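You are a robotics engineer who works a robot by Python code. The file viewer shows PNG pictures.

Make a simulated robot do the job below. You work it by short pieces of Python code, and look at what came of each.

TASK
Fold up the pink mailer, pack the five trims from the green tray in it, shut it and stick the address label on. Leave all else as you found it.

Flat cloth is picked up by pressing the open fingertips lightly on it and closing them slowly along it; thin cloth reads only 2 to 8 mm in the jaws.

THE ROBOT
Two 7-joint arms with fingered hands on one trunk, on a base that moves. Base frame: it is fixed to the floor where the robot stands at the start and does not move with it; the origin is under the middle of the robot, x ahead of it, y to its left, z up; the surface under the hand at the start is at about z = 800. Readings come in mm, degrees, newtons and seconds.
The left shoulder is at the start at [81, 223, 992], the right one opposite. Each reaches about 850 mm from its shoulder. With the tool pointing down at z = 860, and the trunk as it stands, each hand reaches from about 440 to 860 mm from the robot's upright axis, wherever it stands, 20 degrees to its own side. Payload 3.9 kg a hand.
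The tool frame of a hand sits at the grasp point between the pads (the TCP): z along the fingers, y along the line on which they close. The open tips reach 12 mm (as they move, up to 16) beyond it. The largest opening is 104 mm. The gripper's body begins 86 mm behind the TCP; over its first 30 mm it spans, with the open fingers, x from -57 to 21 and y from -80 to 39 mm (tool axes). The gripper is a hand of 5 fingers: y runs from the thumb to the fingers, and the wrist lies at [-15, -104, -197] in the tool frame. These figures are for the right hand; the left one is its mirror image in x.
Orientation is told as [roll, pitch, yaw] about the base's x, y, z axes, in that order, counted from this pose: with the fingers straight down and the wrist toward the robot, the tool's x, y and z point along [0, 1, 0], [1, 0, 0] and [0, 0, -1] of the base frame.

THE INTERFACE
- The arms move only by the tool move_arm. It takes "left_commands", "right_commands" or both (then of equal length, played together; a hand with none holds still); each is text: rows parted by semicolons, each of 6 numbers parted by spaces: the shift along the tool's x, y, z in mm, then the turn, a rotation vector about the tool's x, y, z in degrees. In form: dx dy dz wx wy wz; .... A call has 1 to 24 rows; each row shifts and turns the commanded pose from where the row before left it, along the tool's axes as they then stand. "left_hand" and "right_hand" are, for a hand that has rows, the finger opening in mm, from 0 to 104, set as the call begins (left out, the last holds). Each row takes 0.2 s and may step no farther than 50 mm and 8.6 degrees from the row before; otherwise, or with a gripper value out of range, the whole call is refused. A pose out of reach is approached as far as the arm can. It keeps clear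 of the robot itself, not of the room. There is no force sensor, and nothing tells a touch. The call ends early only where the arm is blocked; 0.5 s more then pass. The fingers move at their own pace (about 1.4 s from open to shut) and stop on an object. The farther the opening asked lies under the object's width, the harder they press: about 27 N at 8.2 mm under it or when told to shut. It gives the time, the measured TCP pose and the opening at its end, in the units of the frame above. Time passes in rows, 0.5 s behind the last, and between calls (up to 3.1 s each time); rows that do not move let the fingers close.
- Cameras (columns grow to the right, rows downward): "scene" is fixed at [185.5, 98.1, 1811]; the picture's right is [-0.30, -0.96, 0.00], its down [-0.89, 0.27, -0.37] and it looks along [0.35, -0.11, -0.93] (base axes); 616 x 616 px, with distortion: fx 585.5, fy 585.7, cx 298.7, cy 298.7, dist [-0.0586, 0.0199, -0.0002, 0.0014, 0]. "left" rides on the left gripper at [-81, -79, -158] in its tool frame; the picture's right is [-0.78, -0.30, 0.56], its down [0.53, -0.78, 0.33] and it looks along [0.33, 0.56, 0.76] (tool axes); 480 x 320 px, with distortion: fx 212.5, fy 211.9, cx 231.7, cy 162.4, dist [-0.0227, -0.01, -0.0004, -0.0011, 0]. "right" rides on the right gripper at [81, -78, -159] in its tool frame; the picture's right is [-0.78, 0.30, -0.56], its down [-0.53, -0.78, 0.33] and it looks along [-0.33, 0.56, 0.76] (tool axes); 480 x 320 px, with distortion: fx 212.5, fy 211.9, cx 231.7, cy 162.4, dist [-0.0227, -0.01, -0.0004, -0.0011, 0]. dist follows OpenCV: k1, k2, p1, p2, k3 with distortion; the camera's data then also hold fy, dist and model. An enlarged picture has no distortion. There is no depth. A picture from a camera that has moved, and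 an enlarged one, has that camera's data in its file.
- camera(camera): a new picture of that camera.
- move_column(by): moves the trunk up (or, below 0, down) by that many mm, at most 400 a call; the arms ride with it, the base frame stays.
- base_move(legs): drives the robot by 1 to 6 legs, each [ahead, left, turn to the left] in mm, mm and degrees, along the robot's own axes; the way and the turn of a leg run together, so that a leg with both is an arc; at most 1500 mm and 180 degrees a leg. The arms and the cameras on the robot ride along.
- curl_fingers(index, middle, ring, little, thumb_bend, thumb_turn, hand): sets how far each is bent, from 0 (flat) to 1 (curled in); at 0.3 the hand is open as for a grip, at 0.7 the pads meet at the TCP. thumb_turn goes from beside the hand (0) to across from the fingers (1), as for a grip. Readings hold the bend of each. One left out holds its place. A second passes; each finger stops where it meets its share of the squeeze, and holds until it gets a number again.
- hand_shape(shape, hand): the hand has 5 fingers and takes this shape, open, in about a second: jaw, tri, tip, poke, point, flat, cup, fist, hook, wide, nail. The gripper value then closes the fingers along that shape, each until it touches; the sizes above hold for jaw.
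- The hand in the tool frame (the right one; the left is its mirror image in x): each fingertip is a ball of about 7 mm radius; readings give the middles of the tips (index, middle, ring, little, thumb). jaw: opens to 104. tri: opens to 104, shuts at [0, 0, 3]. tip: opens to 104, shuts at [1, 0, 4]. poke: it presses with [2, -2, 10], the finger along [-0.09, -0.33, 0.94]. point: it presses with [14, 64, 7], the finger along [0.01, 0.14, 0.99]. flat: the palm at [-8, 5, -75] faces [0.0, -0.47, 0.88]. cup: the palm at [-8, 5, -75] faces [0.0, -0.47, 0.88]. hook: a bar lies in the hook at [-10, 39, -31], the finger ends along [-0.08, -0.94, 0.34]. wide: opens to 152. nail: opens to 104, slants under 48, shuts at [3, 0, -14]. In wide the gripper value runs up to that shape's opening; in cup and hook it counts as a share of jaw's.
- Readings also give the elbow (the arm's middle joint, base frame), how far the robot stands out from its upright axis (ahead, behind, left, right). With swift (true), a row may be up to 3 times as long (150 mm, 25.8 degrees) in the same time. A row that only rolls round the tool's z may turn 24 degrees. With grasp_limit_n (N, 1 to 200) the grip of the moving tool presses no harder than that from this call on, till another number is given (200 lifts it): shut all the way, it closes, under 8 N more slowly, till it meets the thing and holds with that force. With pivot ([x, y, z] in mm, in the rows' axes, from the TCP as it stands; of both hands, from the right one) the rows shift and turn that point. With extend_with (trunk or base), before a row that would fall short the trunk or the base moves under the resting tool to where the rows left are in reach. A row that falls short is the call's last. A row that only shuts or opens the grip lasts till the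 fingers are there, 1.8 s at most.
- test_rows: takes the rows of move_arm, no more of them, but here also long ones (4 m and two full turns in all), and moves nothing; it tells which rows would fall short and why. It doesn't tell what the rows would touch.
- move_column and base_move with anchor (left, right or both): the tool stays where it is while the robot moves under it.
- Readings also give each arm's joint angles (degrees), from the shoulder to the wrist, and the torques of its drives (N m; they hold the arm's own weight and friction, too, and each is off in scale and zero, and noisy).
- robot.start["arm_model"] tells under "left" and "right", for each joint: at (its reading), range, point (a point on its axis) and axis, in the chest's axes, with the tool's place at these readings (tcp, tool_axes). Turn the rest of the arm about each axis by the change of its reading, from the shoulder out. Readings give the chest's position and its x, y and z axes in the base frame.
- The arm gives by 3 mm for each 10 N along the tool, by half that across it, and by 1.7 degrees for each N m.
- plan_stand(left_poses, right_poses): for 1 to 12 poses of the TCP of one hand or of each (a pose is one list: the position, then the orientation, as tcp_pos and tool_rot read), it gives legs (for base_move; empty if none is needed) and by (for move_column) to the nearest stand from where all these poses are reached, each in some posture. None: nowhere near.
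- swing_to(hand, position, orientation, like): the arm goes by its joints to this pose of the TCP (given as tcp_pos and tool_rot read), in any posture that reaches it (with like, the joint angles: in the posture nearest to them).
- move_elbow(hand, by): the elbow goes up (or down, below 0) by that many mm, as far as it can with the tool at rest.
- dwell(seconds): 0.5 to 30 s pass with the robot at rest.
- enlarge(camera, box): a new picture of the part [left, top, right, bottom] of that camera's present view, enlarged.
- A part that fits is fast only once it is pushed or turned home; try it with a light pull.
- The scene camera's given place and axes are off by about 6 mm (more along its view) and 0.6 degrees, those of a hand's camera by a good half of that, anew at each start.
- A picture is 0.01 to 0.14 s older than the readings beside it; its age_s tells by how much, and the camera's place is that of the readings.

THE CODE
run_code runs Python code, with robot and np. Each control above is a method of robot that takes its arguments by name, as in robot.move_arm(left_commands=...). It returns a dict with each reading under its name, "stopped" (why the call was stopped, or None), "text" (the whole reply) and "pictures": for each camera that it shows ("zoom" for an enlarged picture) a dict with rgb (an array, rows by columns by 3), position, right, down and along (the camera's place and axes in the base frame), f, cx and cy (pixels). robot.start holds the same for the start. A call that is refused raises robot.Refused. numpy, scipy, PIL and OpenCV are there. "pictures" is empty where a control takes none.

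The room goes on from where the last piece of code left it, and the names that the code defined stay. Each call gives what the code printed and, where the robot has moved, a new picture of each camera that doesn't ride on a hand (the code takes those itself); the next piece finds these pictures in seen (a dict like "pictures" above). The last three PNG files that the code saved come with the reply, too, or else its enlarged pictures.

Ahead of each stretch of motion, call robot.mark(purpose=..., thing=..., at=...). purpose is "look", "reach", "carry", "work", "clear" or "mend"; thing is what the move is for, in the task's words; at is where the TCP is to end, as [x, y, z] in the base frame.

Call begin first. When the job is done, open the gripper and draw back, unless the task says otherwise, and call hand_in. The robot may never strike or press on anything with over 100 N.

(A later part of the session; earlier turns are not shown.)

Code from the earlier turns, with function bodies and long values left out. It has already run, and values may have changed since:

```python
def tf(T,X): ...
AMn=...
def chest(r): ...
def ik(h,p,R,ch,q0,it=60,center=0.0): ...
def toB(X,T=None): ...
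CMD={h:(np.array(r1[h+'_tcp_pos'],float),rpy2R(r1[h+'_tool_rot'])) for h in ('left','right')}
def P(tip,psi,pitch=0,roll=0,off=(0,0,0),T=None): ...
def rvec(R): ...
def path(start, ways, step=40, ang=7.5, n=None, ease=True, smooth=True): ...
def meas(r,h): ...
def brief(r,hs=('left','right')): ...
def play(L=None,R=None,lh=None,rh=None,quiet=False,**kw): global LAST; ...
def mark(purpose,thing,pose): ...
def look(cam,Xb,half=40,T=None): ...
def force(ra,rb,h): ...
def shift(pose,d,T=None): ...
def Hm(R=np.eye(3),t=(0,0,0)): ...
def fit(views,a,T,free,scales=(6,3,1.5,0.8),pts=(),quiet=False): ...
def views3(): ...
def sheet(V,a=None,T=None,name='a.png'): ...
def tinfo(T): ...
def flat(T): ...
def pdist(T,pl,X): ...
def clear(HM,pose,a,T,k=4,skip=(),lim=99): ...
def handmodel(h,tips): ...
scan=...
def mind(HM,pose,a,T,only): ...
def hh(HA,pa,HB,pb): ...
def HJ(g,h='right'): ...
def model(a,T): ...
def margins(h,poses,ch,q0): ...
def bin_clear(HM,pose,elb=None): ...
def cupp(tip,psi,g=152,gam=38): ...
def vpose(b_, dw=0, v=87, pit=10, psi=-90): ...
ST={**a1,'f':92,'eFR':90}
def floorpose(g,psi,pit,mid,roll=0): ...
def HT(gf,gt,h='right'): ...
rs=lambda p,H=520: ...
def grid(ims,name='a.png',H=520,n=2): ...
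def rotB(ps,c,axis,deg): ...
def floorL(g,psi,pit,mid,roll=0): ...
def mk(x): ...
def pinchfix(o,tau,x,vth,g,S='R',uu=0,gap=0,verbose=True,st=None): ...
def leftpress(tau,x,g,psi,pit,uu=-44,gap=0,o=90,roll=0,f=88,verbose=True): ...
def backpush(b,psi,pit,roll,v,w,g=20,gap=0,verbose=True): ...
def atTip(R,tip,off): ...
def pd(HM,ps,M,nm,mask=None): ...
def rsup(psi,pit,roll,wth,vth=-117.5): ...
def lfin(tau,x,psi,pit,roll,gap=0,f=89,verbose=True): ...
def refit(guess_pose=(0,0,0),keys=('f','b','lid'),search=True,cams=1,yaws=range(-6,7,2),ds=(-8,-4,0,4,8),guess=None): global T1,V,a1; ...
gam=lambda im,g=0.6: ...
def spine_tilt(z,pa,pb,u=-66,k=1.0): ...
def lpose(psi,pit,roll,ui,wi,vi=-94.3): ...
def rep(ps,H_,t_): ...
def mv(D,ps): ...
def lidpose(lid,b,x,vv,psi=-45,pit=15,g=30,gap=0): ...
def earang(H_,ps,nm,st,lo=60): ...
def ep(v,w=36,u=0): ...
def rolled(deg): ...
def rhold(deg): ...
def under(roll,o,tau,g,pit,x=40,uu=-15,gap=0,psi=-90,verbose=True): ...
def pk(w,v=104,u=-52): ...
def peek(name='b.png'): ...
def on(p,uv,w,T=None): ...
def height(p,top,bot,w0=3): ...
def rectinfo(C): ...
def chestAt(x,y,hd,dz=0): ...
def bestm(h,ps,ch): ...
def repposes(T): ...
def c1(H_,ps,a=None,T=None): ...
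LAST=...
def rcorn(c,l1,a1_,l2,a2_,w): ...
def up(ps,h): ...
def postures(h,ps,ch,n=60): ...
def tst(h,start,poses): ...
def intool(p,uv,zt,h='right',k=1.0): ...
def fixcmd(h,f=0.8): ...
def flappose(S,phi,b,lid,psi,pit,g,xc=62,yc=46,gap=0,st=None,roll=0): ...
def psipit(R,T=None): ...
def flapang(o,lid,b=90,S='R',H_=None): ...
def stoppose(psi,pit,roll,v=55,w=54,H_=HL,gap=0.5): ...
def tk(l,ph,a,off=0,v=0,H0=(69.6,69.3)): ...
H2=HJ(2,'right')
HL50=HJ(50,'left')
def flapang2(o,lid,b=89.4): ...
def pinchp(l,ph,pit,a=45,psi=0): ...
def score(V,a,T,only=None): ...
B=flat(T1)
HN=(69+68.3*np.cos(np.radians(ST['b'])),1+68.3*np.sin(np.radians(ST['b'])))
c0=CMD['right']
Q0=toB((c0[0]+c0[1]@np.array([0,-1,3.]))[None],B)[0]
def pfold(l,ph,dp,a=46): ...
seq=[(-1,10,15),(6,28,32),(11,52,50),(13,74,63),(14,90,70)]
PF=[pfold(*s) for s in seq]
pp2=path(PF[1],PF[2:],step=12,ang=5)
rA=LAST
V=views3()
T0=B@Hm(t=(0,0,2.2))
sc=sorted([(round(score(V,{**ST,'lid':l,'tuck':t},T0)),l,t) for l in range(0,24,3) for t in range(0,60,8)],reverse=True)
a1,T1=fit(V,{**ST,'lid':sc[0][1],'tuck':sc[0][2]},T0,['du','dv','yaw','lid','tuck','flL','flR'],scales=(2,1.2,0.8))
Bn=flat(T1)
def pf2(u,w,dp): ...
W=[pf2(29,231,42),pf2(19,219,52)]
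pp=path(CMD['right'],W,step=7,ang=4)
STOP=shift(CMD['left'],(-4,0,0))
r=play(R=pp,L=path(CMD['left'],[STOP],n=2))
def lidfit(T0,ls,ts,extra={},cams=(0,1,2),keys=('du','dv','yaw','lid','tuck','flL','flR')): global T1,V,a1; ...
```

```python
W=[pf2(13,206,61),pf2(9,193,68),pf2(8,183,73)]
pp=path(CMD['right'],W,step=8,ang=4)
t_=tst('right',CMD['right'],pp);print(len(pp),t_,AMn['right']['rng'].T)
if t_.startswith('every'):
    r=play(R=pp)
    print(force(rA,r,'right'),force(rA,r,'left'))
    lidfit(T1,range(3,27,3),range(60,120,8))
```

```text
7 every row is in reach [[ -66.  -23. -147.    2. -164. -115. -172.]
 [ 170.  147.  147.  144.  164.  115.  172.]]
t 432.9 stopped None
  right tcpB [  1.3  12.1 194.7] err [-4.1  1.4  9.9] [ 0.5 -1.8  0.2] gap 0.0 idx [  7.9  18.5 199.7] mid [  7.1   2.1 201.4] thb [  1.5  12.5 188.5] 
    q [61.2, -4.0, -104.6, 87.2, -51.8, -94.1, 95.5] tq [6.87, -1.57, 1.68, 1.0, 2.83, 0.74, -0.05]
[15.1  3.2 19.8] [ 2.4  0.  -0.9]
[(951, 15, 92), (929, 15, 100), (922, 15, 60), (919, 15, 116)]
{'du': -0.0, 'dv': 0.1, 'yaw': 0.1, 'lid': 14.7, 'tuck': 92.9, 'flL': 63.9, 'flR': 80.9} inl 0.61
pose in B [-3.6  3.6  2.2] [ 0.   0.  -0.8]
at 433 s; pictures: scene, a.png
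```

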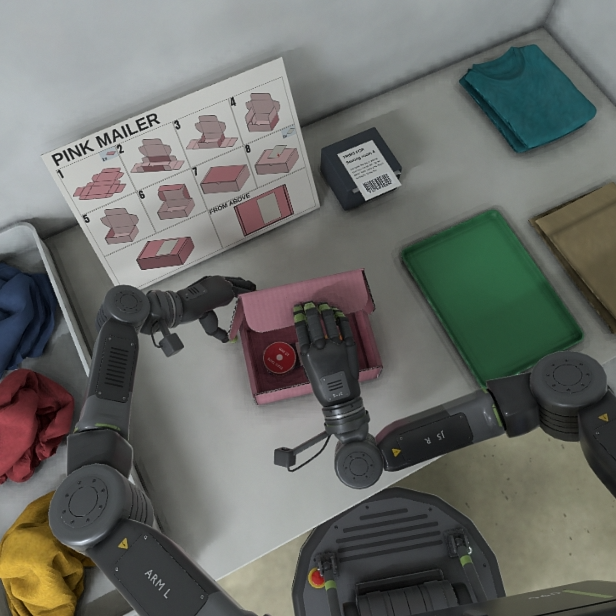

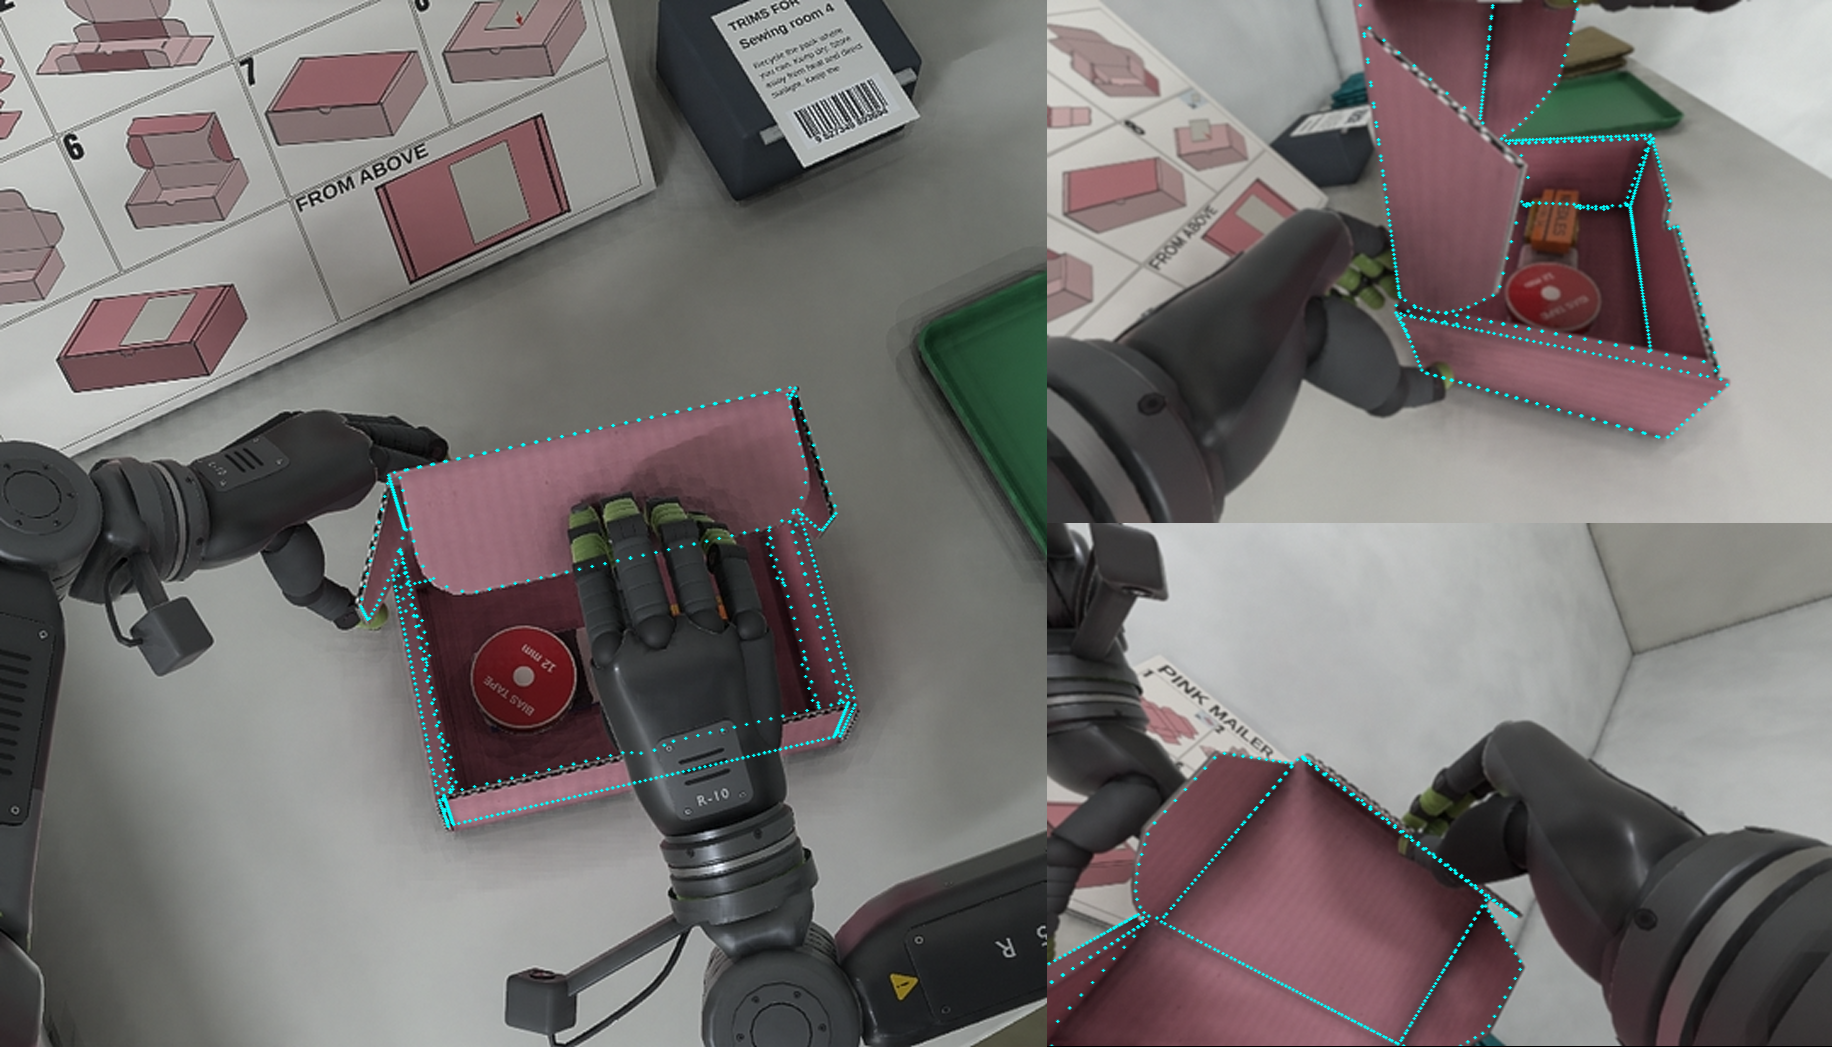

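```python
B=flat(T1);ST.update({k:float(a1[k]) for k in ('lid','tuck','flL','flR')})
print(scan(V,a1,T1,'flR',np.arange(72,94,1.),4),scan(V[:1],a1,T1,'flR',np.arange(72,94,1.),3),scan(V[2:],a1,T1,'flR',np.arange(72,94,1.),3))
zs=[look('scene',[35,-102,110],55),look('right',[50,-100,85],45),look('right',[50,100,85],45),look('left',[50,100,85],40),look('left',[50,-100,90],60),look('scene',[35,102,110],55)]
grid([z['rgb'] for z in zs],'g1.png',440,3)
```

```text
[(590, np.float64(81.0)), (589, np.float64(82.0)), (588, np.float64(80.0)), (587, np.float64(83.0))] [(241, np.float64(84.0)), (241, np.float64(83.0)), (241, np.float64(82.0))] [(130, np.float64(79.0)), (130, np.float64(78.0)), (129, np.float64(80.0))]
at 433 s; pictures: g1.png
```

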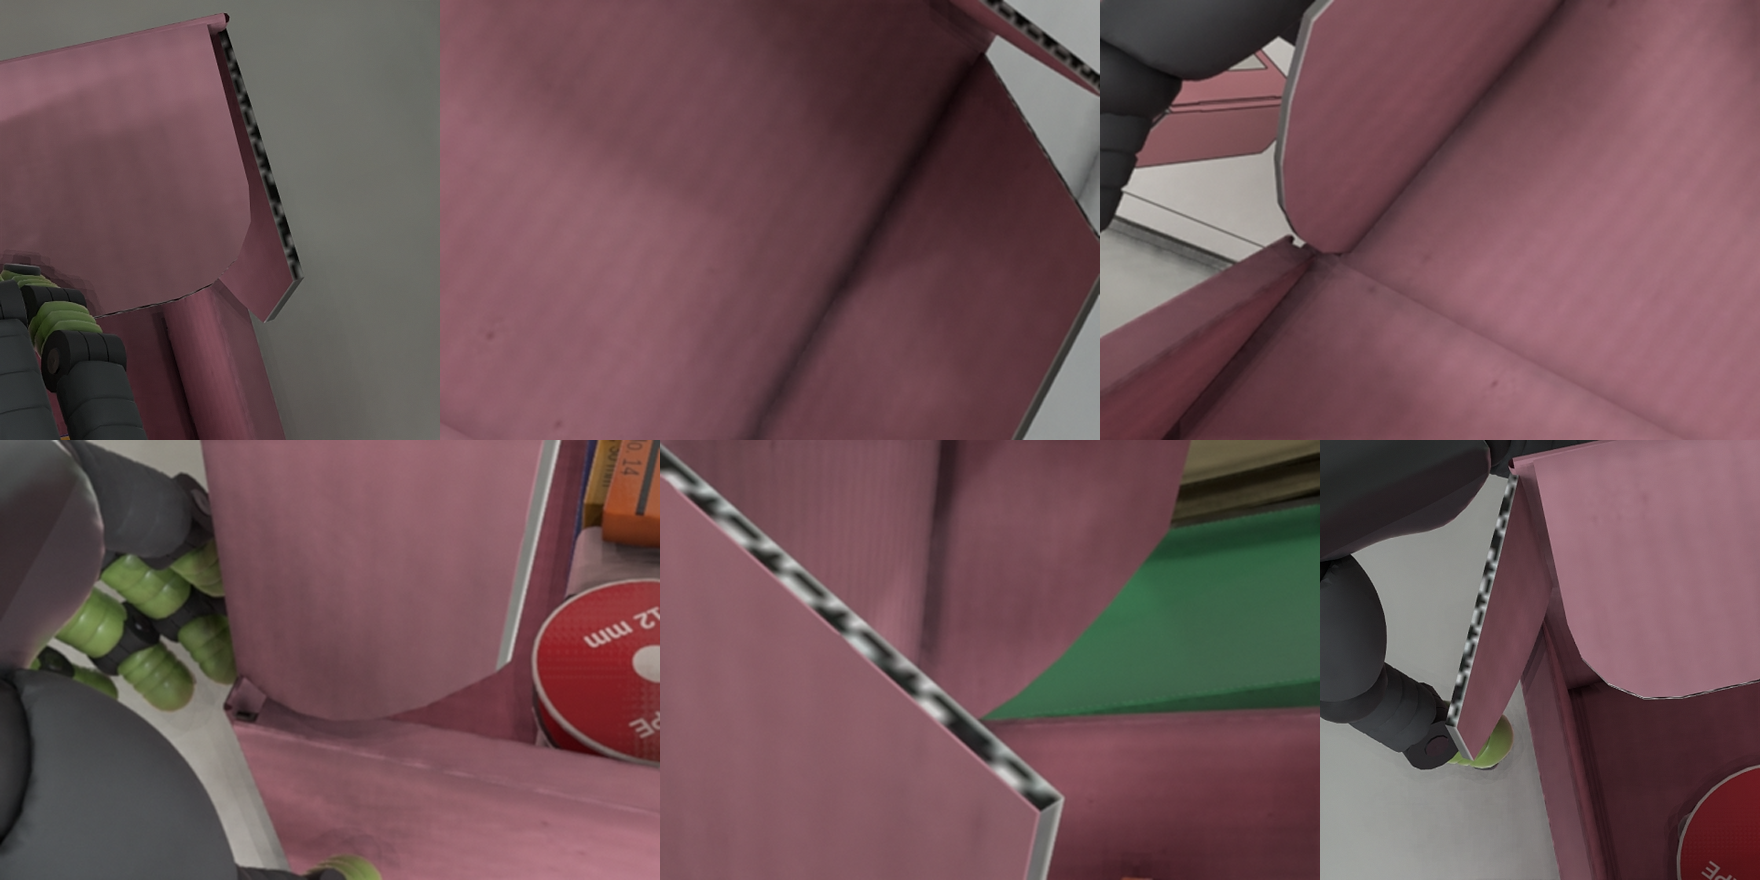

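```python
ch=chest(LAST);qL=np.array(LAST['left_joint angles'],float);ml=meas(LAST,'left')
tipsL=np.array(LAST['left_fingertips'])@ml[1].T+ml[0];print(toB(tipsL,B).round(1))
print(toB(CMD['left'][0][None],B),toB(ml[0][None],B))
def twotip(g,pi,pt,zhint,h='left'):
    H_=HJ(g,h);ii=int(np.where(np.array(H_[2])=='idx3')[0][-1]);it=int(np.where(np.array(H_[2])=='th3')[0][-1])
    a_=H_[0][ii]-H_[0][it];b_=B[:3,:3]@(np.array(pi,float)-pt);zh=B[:3,:3]@np.array(zhint,float)
    def fr(d,z):
        d=d/np.linalg.norm(d);z=z-d*(z@d);z/=np.linalg.norm(z);return np.c_[np.cross(d,z),d,z]
    R=fr(b_,zh)@fr(a_,np.array([0,0,1.])).T
    return (tf(B,pi)-R@H_[0][ii],R),np.linalg.norm(a_)-np.linalg.norm(b_)
PI=np.array([80.5,74,56]);PT=np.array([17,105.5,113.])
for g in (76,):
  for zh in [(-0.8,-0.1,-0.6),(-0.74,-0.38,-0.55),(-0.65,-0.6,-0.35),(-0.55,-0.75,-0.15),(-0.4,-0.9,0.1)]:
    ps,dd=twotip(g,PI,PT,zh);H_=HJ(g,'left');q,e,m,pts=ik('left',*ps,ch,qL,it=80,center=0.3)
    print(zh,round(dd,1),psipit(ps[1]),round(np.linalg.norm(rvec(ml[1].T@ps[1]))),round(e),round(m),q.round(),bin_clear(H_,ps,pts[3]),hh(H_,ps,H2,meas(LAST,'right')))
    for l in (14.7,30,45): print('    ',clear(H_,ps,{**ST,'flL':90,'lid':l},B,4))
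```

```text
[[ 76.3  68.2  53.8]
 [ 90.1  75.8  45.4]
 [103.6  85.   40.7]
 [119.7  94.8  45.8]
 [ 44.2 122.3  36.4]]
[[67.5 98.4 46.9]] [[64.3 97.9 46.8]]
(-0.8, -0.1, -0.6) 0.2 (np.float64(-6.0), -39.8, -17.9) 61 0 36 [ 84.  34. -97.  51. 111. -79.  10.] 208.0 (95.4, 'cam', 'mid2')
     [(-2.6, 'thenar', 'flL', 'out', (-2, -83)), (-2.6, 'thenar', 'lid', 'out', (83, 109)), (-0.6, 'idx3', 'b', 'out', (55, 73)), (0.6, 'th2', 'flL', 'out', (2, -81))]
     [(-0.6, 'idx3', 'b', 'out', (55, 73)), (0.7, 'th3', 'flL', 'out', (33, -64)), (1.1, 'mid3', 'b', 'out', (50, 89)), (1.4, 'th2', 'flL', 'out', (0, -79))]
     [(-0.6, 'idx3', 'b', 'out', (55, 73)), (0.7, 'th3', 'flL', 'out', (15, -71)), (1.1, 'mid3', 'b', 'out', (50, 89)), (1.7, 'th3', 'lid', 'in', (75, 107))]
(-0.74, -0.38, -0.55) 0.2 (np.float64(6.2), -40.8, -28.8) 65 0 34 [ 79.  36. -90.  45. 119. -81.  10.] 179.9 (106.3, 'th3', 'th3')
     [(-2.0, 'mid3', 'b', 'out', (47, 88)), (-0.6, 'idx3', 'b', 'out', (55, 73)), (0.5, 'ring3', 'b', 'out', (40, 104)), (0.6, 'ring3', 'eBL', 'in', (-7, -40))]
     [(-2.0, 'mid3', 'b', 'out', (47, 88)), (-0.6, 'idx3', 'b', 'out', (55, 73)), (0.5, 'ring3', 'b', 'out', (40, 104)), (0.6, 'ring3', 'eBL', 'in', (-7, -40))]
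     [(-2.0, 'mid3', 'b', 'out', (47, 88)), (-0.6, 'idx3', 'b', 'out', (55, 73)), (0.5, 'ring3', 'b', 'out', (40, 104)), (0.6, 'ring3', 'eBL', 'in', (-7, -40))]
(-0.65, -0.6, -0.35) 0.2 (np.float64(24.0), -41.7, -39.4) 72 0 33 [ 71.  38. -81.  40. 127. -82.  13.] 122.7 (106.8, 'th3', 'th3')
     [(-6.6, 'ring3', 'b', 'out', (34, 99)), (-5.4, 'mid3', 'b', 'out', (44, 85)), (-1.7, 'ring3', 'eBL', 'in', (0, -34)), (-0.6, 'idx3', 'b', 'out', (55, 73))]
     [(-6.6, 'ring3', 'b', 'out', (34, 99)), (-5.4, 'mid3', 'b', 'out', (44, 85)), (-1.7, 'ring3', 'eBL', 'in', (0, -34)), (-0.6, 'idx3', 'b', 'out', (55, 73))]
     [(-6.6, 'ring3', 'b', 'out', (34, 99)), (-5.4, 'mid3', 'b', 'out', (44, 85)), (-1.7, 'ring3', 'eBL', 'in', (0, -34)), (-0.6, 'idx3', 'b', 'out', (55, 73))]
(-0.55, -0.75, -0.15) 0.2 (np.float64(44.5), -42.3, -45.7) 82 0 32 [ 63.  39. -70.  39. 132. -82.  17.] 68.0 (106.8, 'th3', 'th3')
     [(-7.6, 'ring3', 'b', 'out', (29, 95)), (-6.6, 'mid3', 'b', 'in', (42, 81)), (-0.6, 'idx3', 'b', 'out', (55, 73)), (-0.4, 'lit3', 'oL', 'out', (24, -67))]
     [(-7.6, 'ring3', 'b', 'out', (29, 95)), (-6.6, 'mid3', 'b', 'in', (42, 81)), (-0.6, 'idx3', 'b', 'out', (55, 73)), (-0.4, 'lit3', 'oL', 'out', (24, -67))]
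     [(-7.6, 'ring3', 'b', 'out', (29, 95)), (-6.6, 'mid3', 'b', 'in', (42, 81)), (-0.6, 'idx3', 'b', 'out', (55, 73)), (-0.4, 'lit3', 'oL', 'out', (24, -67))]
(-0.4, -0.9, 0.1) 0.2 (np.float64(72.5), -42.6, -47.1) 95 0 27 [ 50.  41. -54.  42. 137. -79.  24.] 11.5 (106.8, 'th3', 'th3')
     [(-6.4, 'lit3', 'oL', 'out', (16, -60)), (-6.1, 'mid3', 'b', 'out', (39, 79)), (-6.0, 'lit3', 'iL', 'in', (50, -56)), (-6.0, 'ring2', 'b', 'out', (21, 93))]
     [(-6.4, 'lit3', 'oL', 'out', (16, -60)), (-6.1, 'mid3', 'b', 'out', (39, 79)), (-6.0, 'lit3', 'iL', 'in', (50, -56)), (-6.0, 'ring2', 'b', 'out', (21, 93))]
     [(-6.4, 'lit3', 'oL', 'out', (16, -60)), (-6.1, 'mid3', 'b', 'out', (39, 79)), (-6.0, 'lit3', 'iL', 'in', (50, -56)), (-6.0, 'ring2', 'b', 'out', (21, 93))]
at 433 s; pictures: none, as the robot has not moved
```

```python
aa,TT=fit(V[:2],ST,B@Hm(t=(0,0,2.2)),['du','dv','yaw','b','lid','f'],scales=(1.2,0.8))
PI=np.array([80,74,56.]);H76=HJ(76,'left')
def ondir(v,w,g=76,pi=PI):
    return np.array([pi[0]-np.sqrt((g+14.5)**2-(v-pi[1])**2-(w-pi[2])**2),v,w])
def flL_at(ps,H_,lid):
    for phi in np.arange(64,110,0.5):
        M=model({**ST,'flL':phi,'lid':lid},B);Tp,pl=M['flL'];X=H_[0]@ps[1].T+ps[0];d,Xl=pdist(Tp,pl,X);d=d-H_[1]-0.9;k=np.array([n[:3] in('th3','th2') for n in H_[2]]);d[~k]=99
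        if d.min()>0 and Xl[d.argmin(),2]<0: return phi,round(d.min(),1),Xl[d.argmin()].round().tolist()
LW=[]
for (v,w,zh,pi) in [(143,70,(-0.5,-0.4,-0.77),(80,72,55)),(137,104,(-0.68,-0.33,-0.65),(80,73,56)),(122,116,(-0.75,-0.3,-0.6),PI),(105.5,114,(-0.77,-0.27,-0.57),PI)]:
    pt=ondir(v,w,76,np.array(pi,float));ps,dd=twotip(76,pi,pt,zh);LW.append(ps)
    print(pt.round(),round(np.linalg.norm(rvec(ml[1].T@ps[1]))),flL_at(ps,H76,14.7),clear(H76,ps,ST,B,3,skip=('flL',)))
Lp=path(CMD['left'],LW,step=14,ang=7.5,smooth=False)
for ps in Lp: print(toB((ps[0]+ps[1]@np.array([-6,45,4]))[None],B)[0].round(1),toB((ps[0]+ps[1]@np.array([0,-45.5,3]))[None],B)[0].round(),flL_at(ps,H76,14.7),mind(H76,ps,ST,B,['b','lid','oL']))
print(tst('left',CMD['left'],Lp))
```

```text
{'du': 0.3, 'dv': 0.3, 'yaw': -0.0, 'b': 85.8, 'lid': 13.8, 'f': 90.5} inl 0.63
[ 26. 143.  70.] 28 (np.float64(64.0), np.float64(26.6), [60.0, -19.0, -29.0]) [(-1.0, 'idx3', 'b', 'out', (54, 71)), (6.7, 'idx3', 'lid', 'out', (-11, 71)), (8.0, 'mid3', 'b', 'out', (44, 81))]
[ 38. 137. 104.] 52 (np.float64(64.0), np.float64(15.0), [45.0, -41.0, -23.0]) [(-1.1, 'idx3', 'b', 'out', (55, 72)), (3.7, 'mid3', 'b', 'out', (45, 85)), (6.7, 'idx3', 'lid', 'out', (-13, 72))]
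[ 32. 122. 116.] 62 (np.float64(64.5), np.float64(0.3), [42.0, -54.0, -8.0]) [(-1.1, 'idx3', 'b', 'out', (55, 73)), (0.5, 'mid3', 'b', 'out', (46, 88)), (6.4, 'ring3', 'b', 'out', (39, 103))]
[ 18. 106. 114.] 64 (np.float64(89.5), np.float64(0.4), [49.0, -55.0, -8.0]) [(-1.3, 'mid3', 'b', 'out', (48, 89)), (-1.1, 'idx3', 'b', 'out', (55, 73)), (2.3, 'ring3', 'b', 'out', (43, 105))]
[86.9 60.4 56.4] [ 38. 135.  39.] (np.float64(64.0), np.float64(29.4), [45.0, -13.0, -39.0]) (5.9, 'idx3', 'b')
[85.2 63.7 55.8] [ 33. 138.  49.] (np.float64(64.0), np.float64(29.0), [48.0, -18.0, -38.0]) (4.4, 'idx3', 'b')
[83.  67.2 55.2] [ 29. 140.  58.] (np.float64(64.0), np.float64(28.6), [52.0, -22.0, -37.0]) (2.3, 'idx3', 'b')
[80.2 70.9 54.6] [ 26. 143.  67.] (np.float64(64.0), np.float64(27.0), [60.0, -17.0, -29.0]) (-0.4, 'idx3', 'b')
[80.1 71.7 54.5] [ 27. 142.  78.] (np.float64(64.0), np.float64(22.6), [58.0, -22.0, -25.0]) (-0.5, 'idx3', 'b')
[80.2 71.9 54.7] [ 31. 140.  88.] (np.float64(64.0), np.float64(17.8), [55.0, -27.0, -22.0]) (-0.3, 'idx3', 'b')
[79.8 72.4 55.2] [ 34. 138.  98.] (np.float64(64.0), np.float64(14.9), [49.0, -36.0, -23.0]) (-0.6, 'idx3', 'b')
[79.5 73.  55.5] [ 36. 134. 106.] (np.float64(64.0), np.float64(11.9), [45.0, -44.0, -20.0]) (-0.9, 'idx3', 'b')
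[79.6 73.4 55.5] [ 33. 126. 113.] (np.float64(64.0), np.float64(3.9), [43.0, -51.0, -12.0]) (-0.9, 'idx3', 'b')
[79.5 73.7 55.4] [ 28. 118. 115.] (np.float64(71.5), np.float64(0.0), [43.0, -54.0, -8.0]) (-0.9, 'idx3', 'b')
[79.6 73.7 55.4] [ 20. 109. 114.] (np.float64(85.0), np.float64(0.4), [47.0, -55.0, -8.0]) (-0.9, 'idx3', 'b')
[79.5 73.8 55.5] [ 17. 105. 114.] (np.float64(89.5), np.float64(0.4), [49.0, -55.0, -8.0]) (-1.3, 'mid3', 'b')
left hand would fall short: row 7, 8 (row 7: the arm is stretched; short by 5.0 mm and 7.0 degrees; another posture of the arm reaches the last pose; with extend_with the
at 433 s; pictures: scene
```

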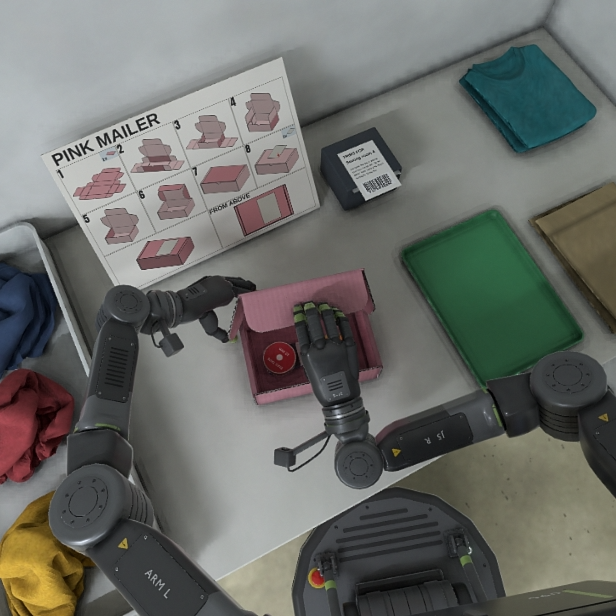

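```python
def mkL(specs):
    out=[]
    for (v,w,zh,pi) in specs:
        pt=ondir(v,w,76,np.array(pi,float));out.append(twotip(76,pi,pt,zh)[0])
    return out
PI=np.array([80,80,56.])
for name,sp in {'A':[(143,72,(-0.45,-0.3,-0.85),(80,76,55)),(134,104,(-0.65,-0.15,-0.75),(80,79,56)),(122,114,(-0.73,-0.15,-0.66),PI),(105.5,114,(-0.77,-0.2,-0.6),PI)],
 'B':[(140,72,(-0.45,-0.4,-0.8),(80,76,55)),(132,103,(-0.65,-0.3,-0.7),(80,79,56)),(121,113,(-0.72,-0.28,-0.63),PI),(105.5,113,(-0.75,-0.27,-0.6),PI)]}.items():
    LW=mkL(sp);Lp=path(CMD['left'],LW,step=14,ang=7.5,smooth=False)
    print(name,len(Lp),margins('left',Lp,ch,qL),tst('left',CMD['left'],Lp))
    for ps in Lp[4:]: print('  ',toB((ps[0]+ps[1]@np.array([0,-45.5,3]))[None],B)[0].round(),flL_at(ps,H76,14.7),mind(H76,ps,ST,B,['b','lid','oL']))
    print([clear(H76,LW[-1],{**ST,'flL':90,'lid':l},B,3) for l in (14.7,30)])
    globals()['Lp'+name]=Lp
```

```text
A 11 [38, 45, 42, 39, 34, 30, 25, 24, 25, 29, 31] every row is in reach
   [ 22. 141.  81.] (np.float64(64.0), np.float64(18.8), [59.0, -32.0, -25.0]) (-0.5, 'idx3', 'b')
   [ 24. 138.  92.] (np.float64(64.0), np.float64(13.3), [57.0, -37.0, -20.0]) (-0.5, 'idx3', 'b')
   [ 26. 134. 102.] (np.float64(64.0), np.float64(8.3), [55.0, -42.0, -15.0]) (-1.0, 'idx3', 'b')
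   [ 25. 127. 109.] (np.float64(64.0), np.float64(1.1), [51.0, -49.0, -9.0]) (-0.9, 'idx3', 'b')
   [ 22. 119. 114.] (np.float64(72.5), np.float64(0.1), [49.0, -54.0, -8.0]) (-1.0, 'idx3', 'b')
   [ 17. 109. 114.] (np.float64(85.0), np.float64(0.4), [50.0, -55.0, -8.0]) (-0.9, 'idx3', 'b')
   [ 15. 105. 114.] (np.float64(89.5), np.float64(0.4), [51.0, -55.0, -8.0]) (-1.2, 'mid3', 'b')
[[(-1.2, 'mid3', 'b', 'out', (49, 95)), (-1.1, 'idx3', 'b', 'out', (55, 79)), (0.8, 'th3', 'flL', 'out', (51, -54))], [(-1.2, 'mid3', 'b', 'out', (49, 95)), (-1.1, 'idx3', 'b', 'out', (55, 79)), (0.8, 'th3', 'flL', 'out', (34, -66))]]
B 11 [37, 44, 41, 38, 34, 30, 25, 23, 23, 29, 31] every row is in reach
   [ 18. 139.  77.] (np.float64(64.0), np.float64(19.7), [61.0, -34.0, -26.0]) (-0.6, 'idx3', 'b')
   [ 20. 136.  88.] (np.float64(64.0), np.float64(13.7), [60.0, -33.0, -17.0]) (-0.4, 'idx3', 'b')
   [ 22. 133.  98.] (np.float64(64.0), np.float64(8.1), [58.0, -38.0, -13.0]) (-0.8, 'idx3', 'b')
   [ 23. 128. 107.] (np.float64(64.0), np.float64(0.7), [54.0, -47.0, -8.0]) (-0.9, 'idx3', 'b')
   [ 21. 120. 113.] (np.float64(72.0), np.float64(0.0), [50.0, -53.0, -8.0]) (-1.0, 'idx3', 'b')
   [ 16. 109. 113.] (np.float64(84.5), np.float64(0.0), [51.0, -54.0, -8.0]) (-1.2, 'mid3', 'b')
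   [ 14. 105. 113.] (np.float64(89.5), np.float64(0.3), [52.0, -54.0, -8.0]) (-1.8, 'mid3', 'b')
[[(-1.8, 'mid3', 'b', 'out', (48, 95)), (-1.1, 'idx3', 'b', 'out', (55, 79)), (0.8, 'th3', 'flL', 'out', (52, -54))], [(-1.8, 'mid3', 'b', 'out', (48, 95)), (-1.1, 'idx3', 'b', 'out', (55, 79)), (0.8, 'th3', 'flL', 'out', (36, -66))]]
at 433 s; pictures: scene
```

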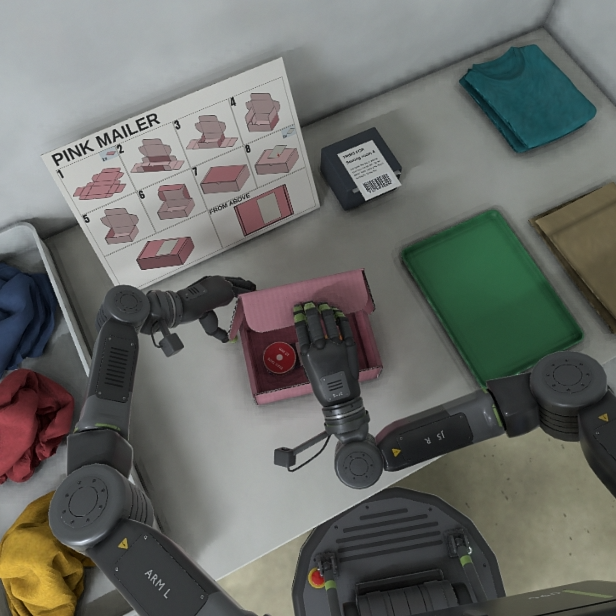

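```python
LW=mkL([(143,72,(-0.45,-0.3,-0.85),(80,76,55)),(135,104,(-0.65,-0.15,-0.75),(80,79,56)),(123,115,(-0.73,-0.13,-0.66),PI),(105.5,116.5,(-0.77,-0.18,-0.6),PI)])
Lp=path(CMD['left'],LW,step=14,ang=7.5,smooth=False)
t_=tst('left',CMD['left'],Lp);print(t_,flL_at(Lp[-1],H76,14.7),clear(H76,Lp[-1],{**ST,'flL':90},B,4))
if t_.startswith('every'):
    mark('work','left lid flap of the mailer',Lp[-1])
    r=play(L=Lp,R=path(CMD['right'],[shift(CMD['right'],(-2,0,6))],n=2),lh=76)
    lidfit(B@Hm(t=(0,0,2.2)),range(9,21,3),range(76,100,8),extra={'flL':88,'flR':84})
```

```text
every row is in reach (np.float64(89.5), np.float64(0.4), [49.0, -57.0, -8.0]) [(-1.1, 'idx3', 'b', 'out', (55, 79)), (-1.1, 'mid3', 'b', 'out', (50, 96)), (0.8, 'th3', 'flL', 'out', (48, -57)), (0.8, 'thenar', 'flL', 'out', (0, -82))]
t 435.6 stopped None
  left tcpB [49.7 95.5 88. ] err [-1.3 -0.7  0.9] [ 0.2 -0.2  0.1] gap 74.3 idx [78.4 79.3 56.6] mid [78.5 94.8 50.5] thb [ 15.8 105.2 116. ] 
    q [86.8, 34.3, -103.4, 51.0, 116.6, -78.0, 14.1] tq [19.51, 0.87, 6.22, -1.09, 1.05, -0.64, -0.06]
  right tcpB [  5.    6.9 196.5] err [-1.9 -0.2  5.7] [ 0.4 -1.3  0.3] gap 0.0 idx [ 12.1  13.1 201.1] mid [  9.9  -3.8 202.6] thb [  5.1   7.3 190.3] 
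    q [58.6, -3.3, -101.5, 87.8, -54.2, -92.0, 93.1] tq [9.4, -2.19, 3.25, 1.93, 1.62, 0.47, -0.1]
[(768, 15, 92), (751, 15, 84), (734, 15, 76), (676, 18, 92)]
{'du': 0.4, 'dv': -0.5, 'yaw': -0.0, 'lid': 15.1, 'tuck': 92.7, 'flL': 96.8, 'flR': 82.6} inl 0.58
pose in B [ 0.4 -0.5  2.2] [ 0.  0. -0.]
at 436 s; pictures: scene, a.png
```

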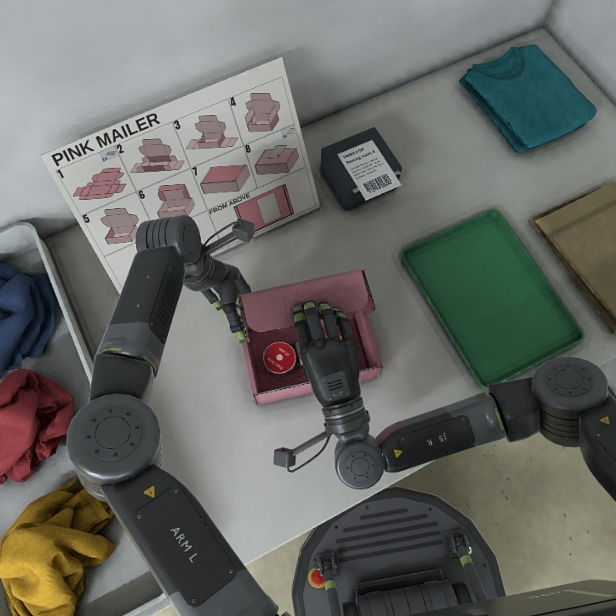

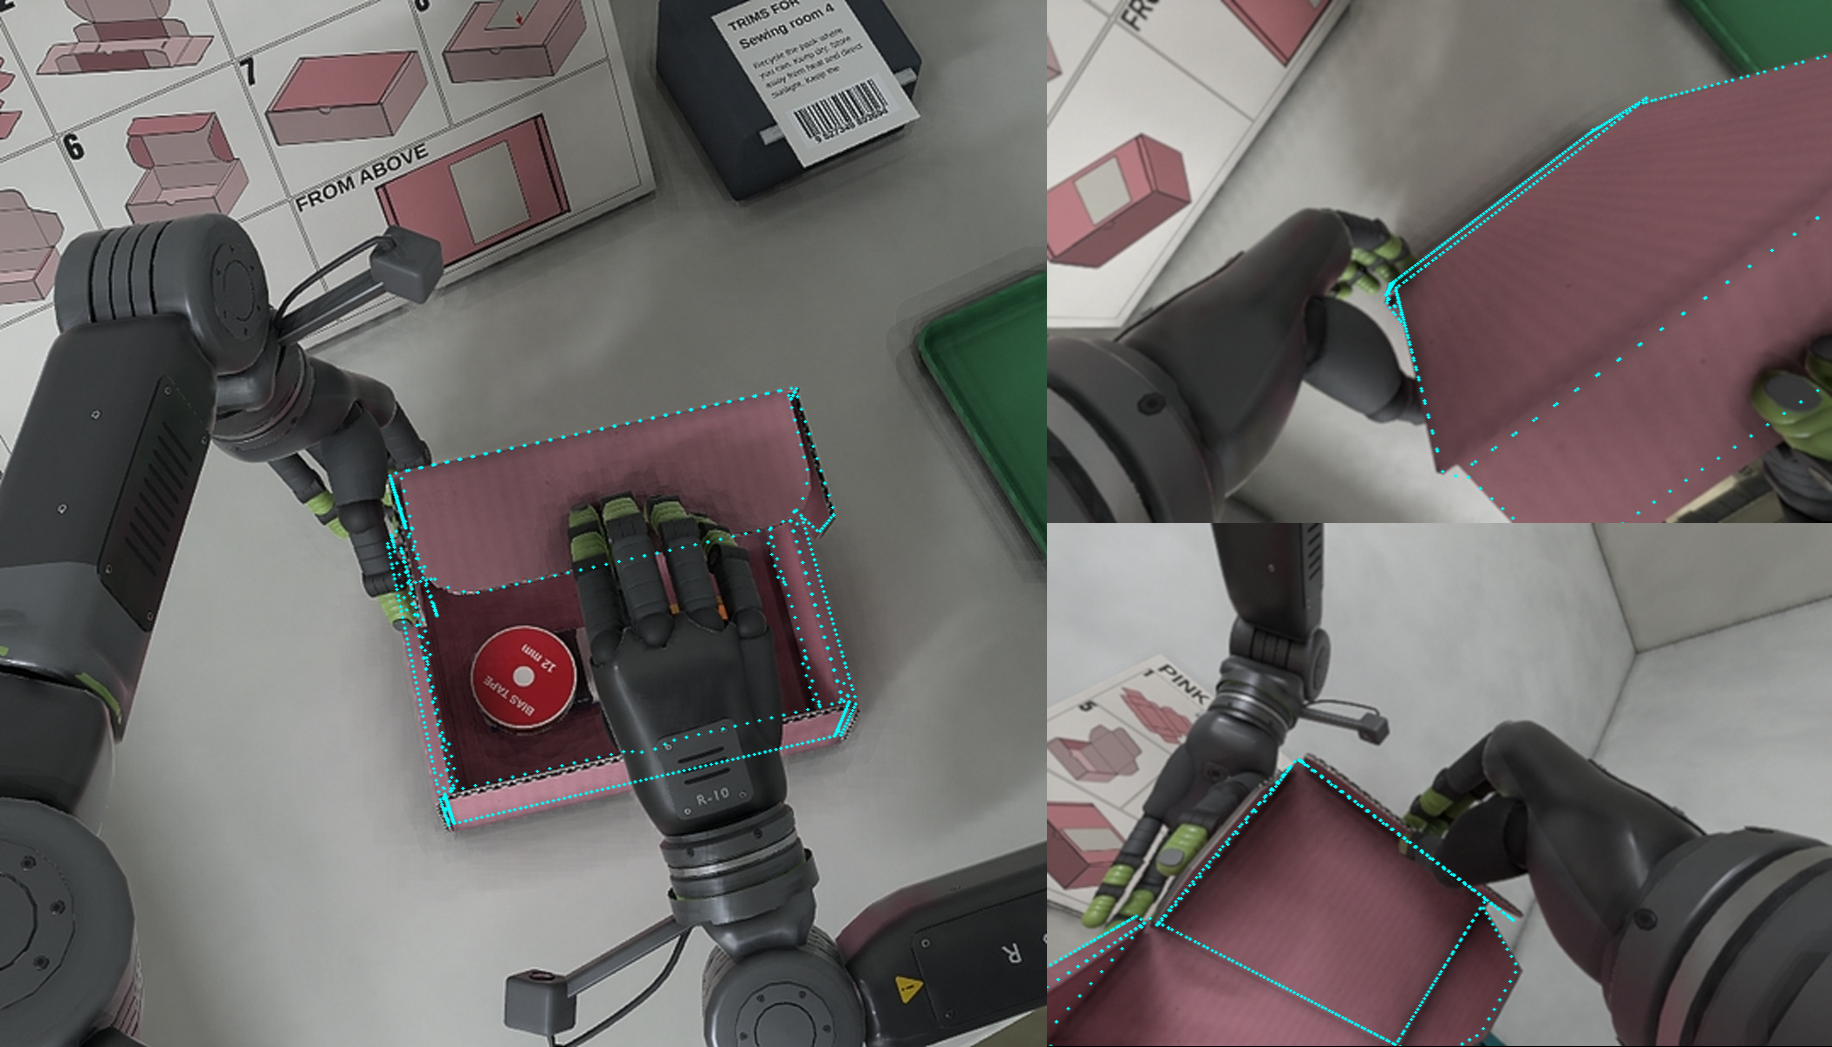

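```python
print(LAST['right_bend'])
mark('work','lid of the mailer',CMD['right'])
r=robot.curl_fingers(thumb_bend=0.36,hand='right');LAST=r;brief(r,['right']);print(r['right_bend'],r['right_fingertips'])
ST['flL']=90
lidfit(B@Hm(t=(0,0,2.2)),range(9,24,3),range(76,112,6),extra={'flL':90,'flR':84},keys=('du','dv','yaw','lid','tuck','flR'))
Hn=handmodel('right',LAST['right_fingertips']);print(clear(Hn,meas(LAST,'right'),a1,flat(T1),5));print(toB(CMD['right'][0][None],B),psipit(CMD['right'][1]))
```

```text
[0.68, 0.7, 0.71, 0.72, 0.7, 1.0]
t 437.0 stopped None
  right tcpB [  3.9   8.1 193.3] err [-3.1  0.9  2.5] [ 0.3 -0.7 -0. ] gap 44.8 idx [ 11.7  14.5 200.6] mid [ 10.8  -1.1 201.2] thb [ -6.8  -1.7 146.8] 
    q [58.4, -3.3, -101.5, 87.9, -53.6, -91.8, 92.8] tq [12.73, -3.8, 4.78, 2.84, -0.2, 0.13, 0.01]
[0.65, 0.7, 0.71, 0.72, 0.35, 1.0] [[5.3, 9.9, 5.6], [-10.2, 8.5, 4.3], [-28.8, 4.4, -0.4], [-42.2, 0.8, -11.7], [-4.5, -48.4, 2.7]]
[(652, 15, 94), (645, 12, 100), (640, 12, 94), (636, 15, 106)]
{'du': -1.4, 'dv': -1.0, 'yaw': 1.2, 'lid': 12.9, 'tuck': 96.7, 'flR': 81.8} inl 0.56
pose in B [-1.4 -1.   2.2] [0.  0.  1.2]
[(2.8, 'idx3', 'tuck', 'out', (41, 15)), (3.7, 'mid3', 'tuck', 'out', (42, 0)), (4.3, 'ring3', 'tuck', 'out', (47, -19)), (8.3, 'lit3', 'tuck', 'out', (58, -32)), (19.3, 'idx2', 'tuck', 'out', (44, 17))]
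[[  6.9   7.2 190.8]] (np.float64(2.7), 71.9, -6.1)
at 437 s; pictures: scene, a.png
```

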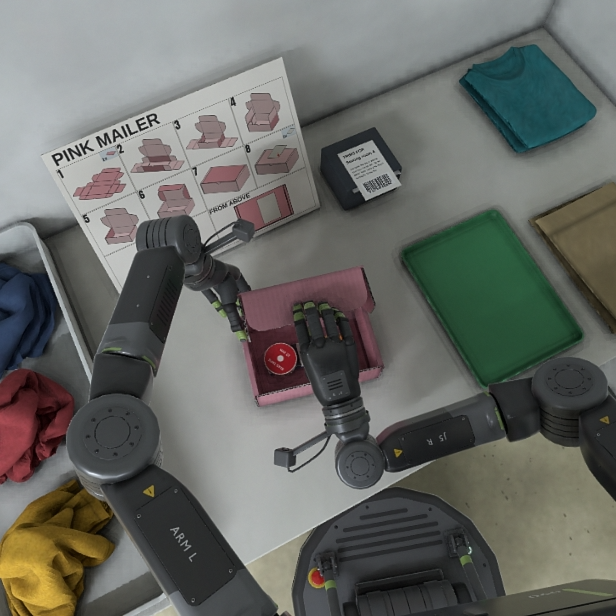

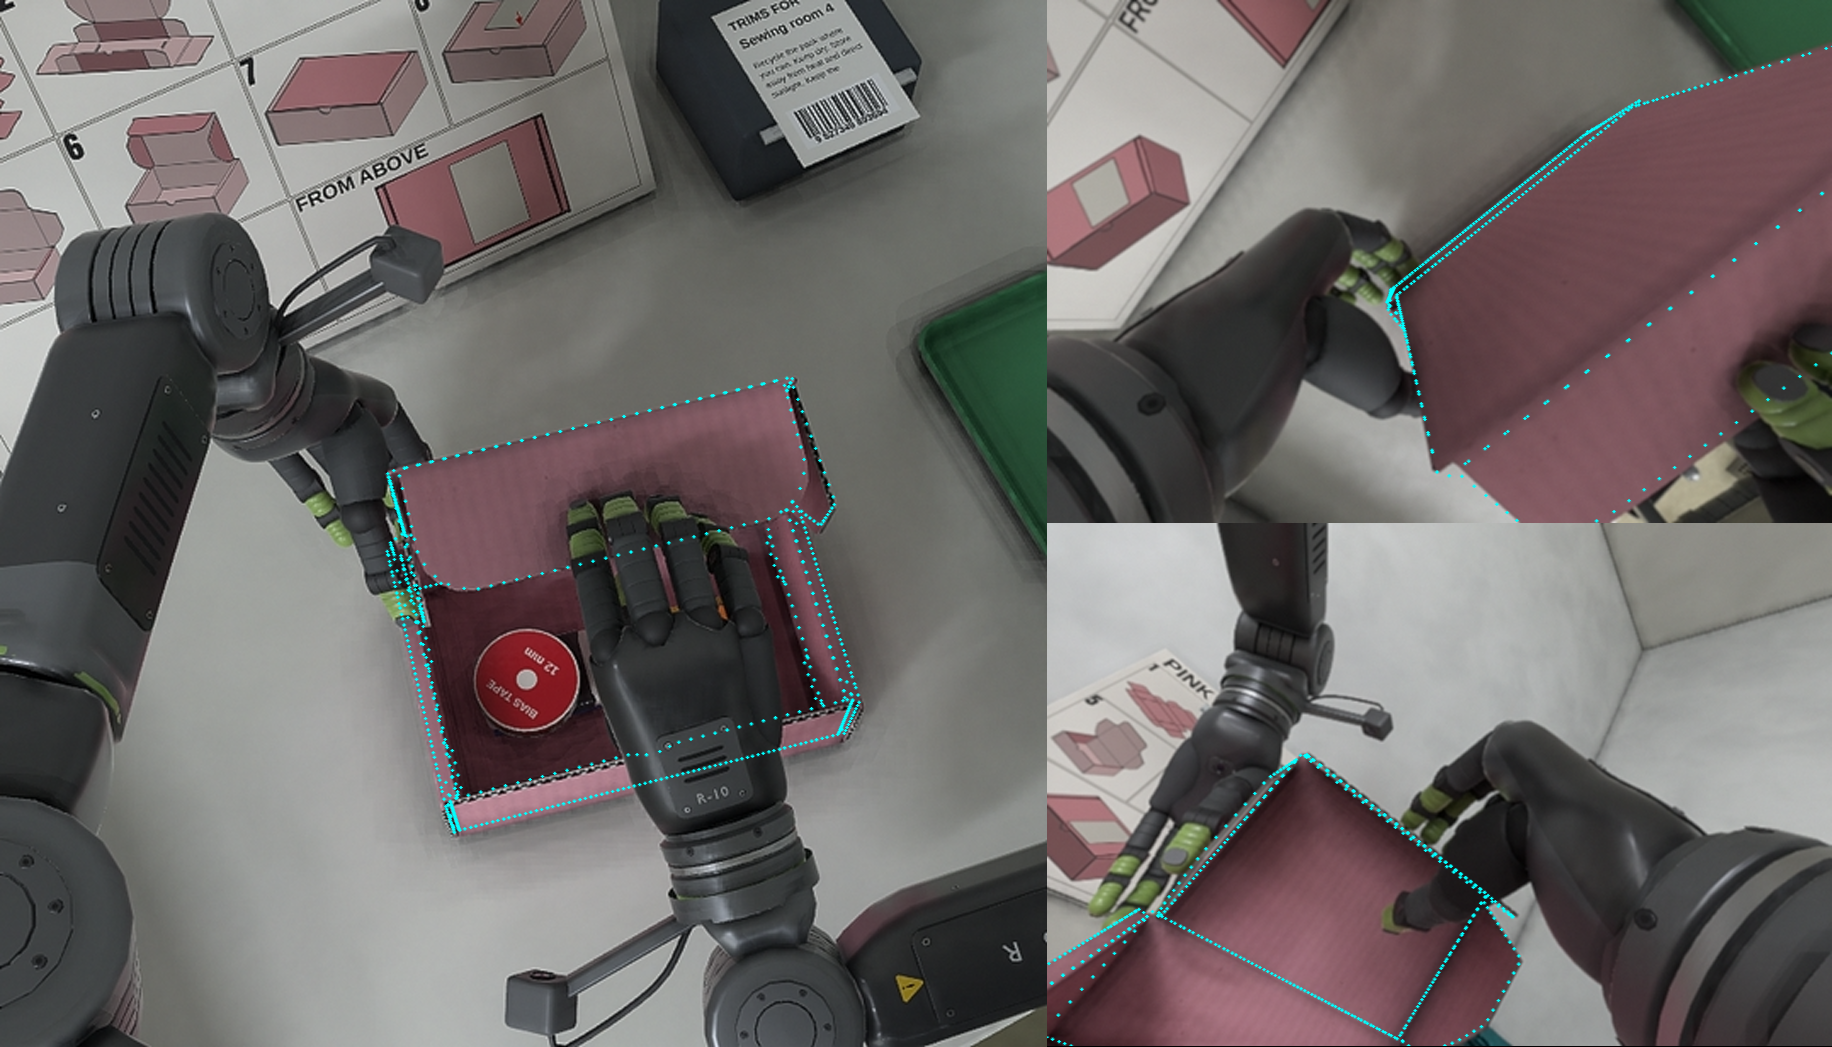

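```python
B=flat(T1);ST.update(lid=12.9,tuck=95,flR=83.5);HN=(74.5,69.1)
FT=np.array([-2.5,9,5.]);cF=toB((CMD['right'][0]+CMD['right'][1]@FT)[None],B)[0];print(cF,tk(8.1,95,40,6,0,HN),psipit(CMD['right'][1]))
VF=cF[1]
def pushp(l,ph,a,pit,psi=0,roll=0,off=6): return P(tk(l,ph,a,off,VF,HN),psi,pit,roll,off=FT)
CL=[pushp(19,93,39.5,70,1,-5),pushp(30,92,38.5,67,0,-4),pushp(41,92,37.5,63,-1,-3),pushp(51,96,36,59,-2,-2),pushp(58,101,35,56,-2,-1),pushp(64,103,34,55,-2,0),pushp(71,100,33,54,-2,0)]
LT=[(19,93),(30,92),(41,92),(51,96),(58,101),(64,103),(71,100)]
for ps,(l,ph) in zip(CL,LT): print(toB(ps[0][None],B)[0].round(),[(o[0],o[1],o[2]) for o in clear(Hn,ps,{**ST,'lid':l+4.8,'tuck':ph},B,6)],mind(Hn,ps,ST,B,['f']),hh(Hn,ps,H76,CMD['left']))
pall=path(CMD['right'],CL,step=12,ang=5);print(len(pall),tst('right',CMD['right'],pall))
```

```text
[ 16.    6.5 198.2] [ 15.4   0.  198.1] (np.float64(1.5), 71.9, -6.1)
[-16.   8. 179.] [(-1.6, 'idx3', 'tuck'), (-0.6, 'mid3', 'tuck'), (0.9, 'ring3', 'tuck'), (6.7, 'lit3', 'tuck'), (15.2, 'mid2', 'tuck'), (15.3, 'idx2', 'tuck')] (62.0, 'th2', 'f') (99.6, 'idx3', 'th2')
[-36.   9. 163.] [(-1.7, 'idx3', 'tuck'), (-0.5, 'mid3', 'tuck'), (2.1, 'ring3', 'tuck'), (10.1, 'lit3', 'tuck'), (13.0, 'mid2', 'tuck'), (14.7, 'idx2', 'tuck')] (43.9, 'th3', 'f') (102.3, 'idx3', 'th3')
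[-53.   9. 143.] [(-1.9, 'idx3', 'tuck'), (-0.3, 'mid3', 'tuck'), (3.6, 'ring3', 'tuck'), (9.5, 'mid2', 'tuck'), (12.9, 'idx2', 'tuck'), (13.7, 'lit3', 'tuck')] (23.6, 'th3', 'f') (103.3, 'idx3', 'th3')
[-63.   9. 121.] [(-2.1, 'idx3', 'tuck'), (-0.1, 'mid3', 'tuck'), (4.4, 'mid2', 'tuck'), (5.3, 'ring3', 'tuck'), (9.3, 'idx2', 'tuck'), (10.7, 'ring2', 'tuck')] (13.2, 'th3', 'f') (104.8, 'idx3', 'th3')
[-66.   9. 105.] [(-2.2, 'idx3', 'tuck'), (-0.5, 'mid2', 'tuck'), (-0.5, 'mid3', 'tuck'), (5.4, 'idx2', 'tuck'), (6.2, 'ring3', 'tuck'), (7.0, 'ring2', 'tuck')] (15.3, 'th3', 'f') (106.0, 'idx3', 'th3')
[-68.   9.  91.] [(-3.4, 'mid2', 'tuck'), (-3.4, 'mid3', 'tuck'), (-2.3, 'idx3', 'tuck'), (2.7, 'idx2', 'tuck'), (4.5, 'mid2', 'lid'), (4.5, 'ring2', 'tuck')] (17.9, 'th3', 'f') (107.3, 'idx2', 'th3')
[-72.   9.  77.] [(-5.0, 'mid2', 'tuck'), (-5.0, 'mid3', 'tuck'), (-2.3, 'idx3', 'tuck'), (1.2, 'idx2', 'tuck'), (1.6, 'mid2', 'lid'), (3.1, 'ring2', 'tuck')] (4.7, 'ring3', 'f') (110.9, 'idx2', 'th3')
14 every row is in reach
at 437 s; pictures: scene
```

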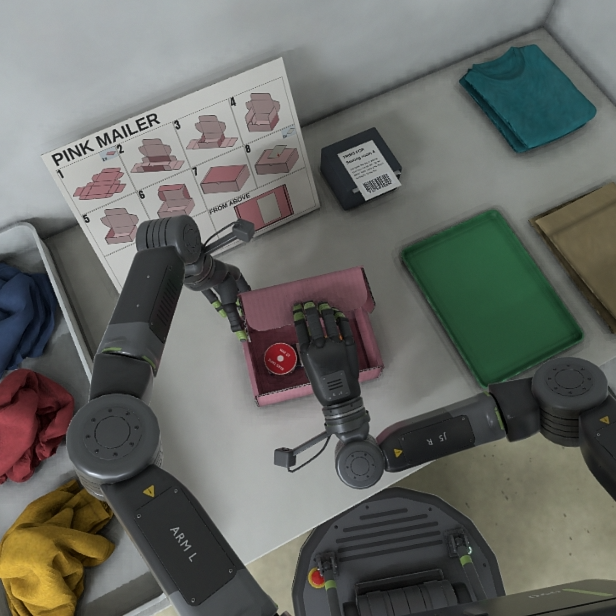

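```python
CL=[pushp(19,93,39.5,71,1,-5),pushp(30,92,38.5,69,0,-4),pushp(41,92,37.5,67,0,-3),pushp(51,96,36,66,0,-2),pushp(58,101,35,65,0,-1),pushp(64,103,34,65,0,0),pushp(71,100,33,65,0,0)]
print(tst('right',CMD['right'],path(CMD['right'],CL,step=12,ang=5)),[mind(Hn,ps,ST,B,['f']) for ps in CL[2:]])
mark('work','lid of the mailer',CL[-1])
r=play(R=path(CMD['right'],CL[:2],step=11,ang=5))
lidfit(B@Hm(t=(0,0,2.2)),range(24,45,3),range(76,112,6),extra={'flL':90,'flR':85},keys=('du','dv','yaw','lid','tuck','flR'))
```

```text
every row is in reach [(21.6, 'th3', 'f'), (7.1, 'th3', 'f'), (7.4, 'th3', 'f'), (9.3, 'th3', 'f'), (3.1, 'ring3', 'f')]
t 438.7 stopped None
  right tcpB [-39.5   9.8 166.7] err [-3.5  1.3  4. ] [ 0.4 -0.4  0.2] gap 43.9 idx [-31.4  16.6 173.2] mid [-34.2  -0.5 172.2] thb [-54.    2.4 120.8] 
    q [44.8, -3.3, -94.6, 91.6, -63.2, -90.5, 85.7] tq [10.21, -4.92, 4.48, 3.8, -0.28, -0.09, -0.07]
[(916, 33, 94), (894, 33, 100), (890, 33, 88), (883, 33, 82)]
{'du': -4.2, 'dv': 0.3, 'yaw': -0.2, 'lid': 30.7, 'tuck': 97.3, 'flR': 81.1} inl 0.63
pose in B [-4.2  0.3  2.2] [ 0.   0.  -0.2]
at 439 s; pictures: scene, a.png
```

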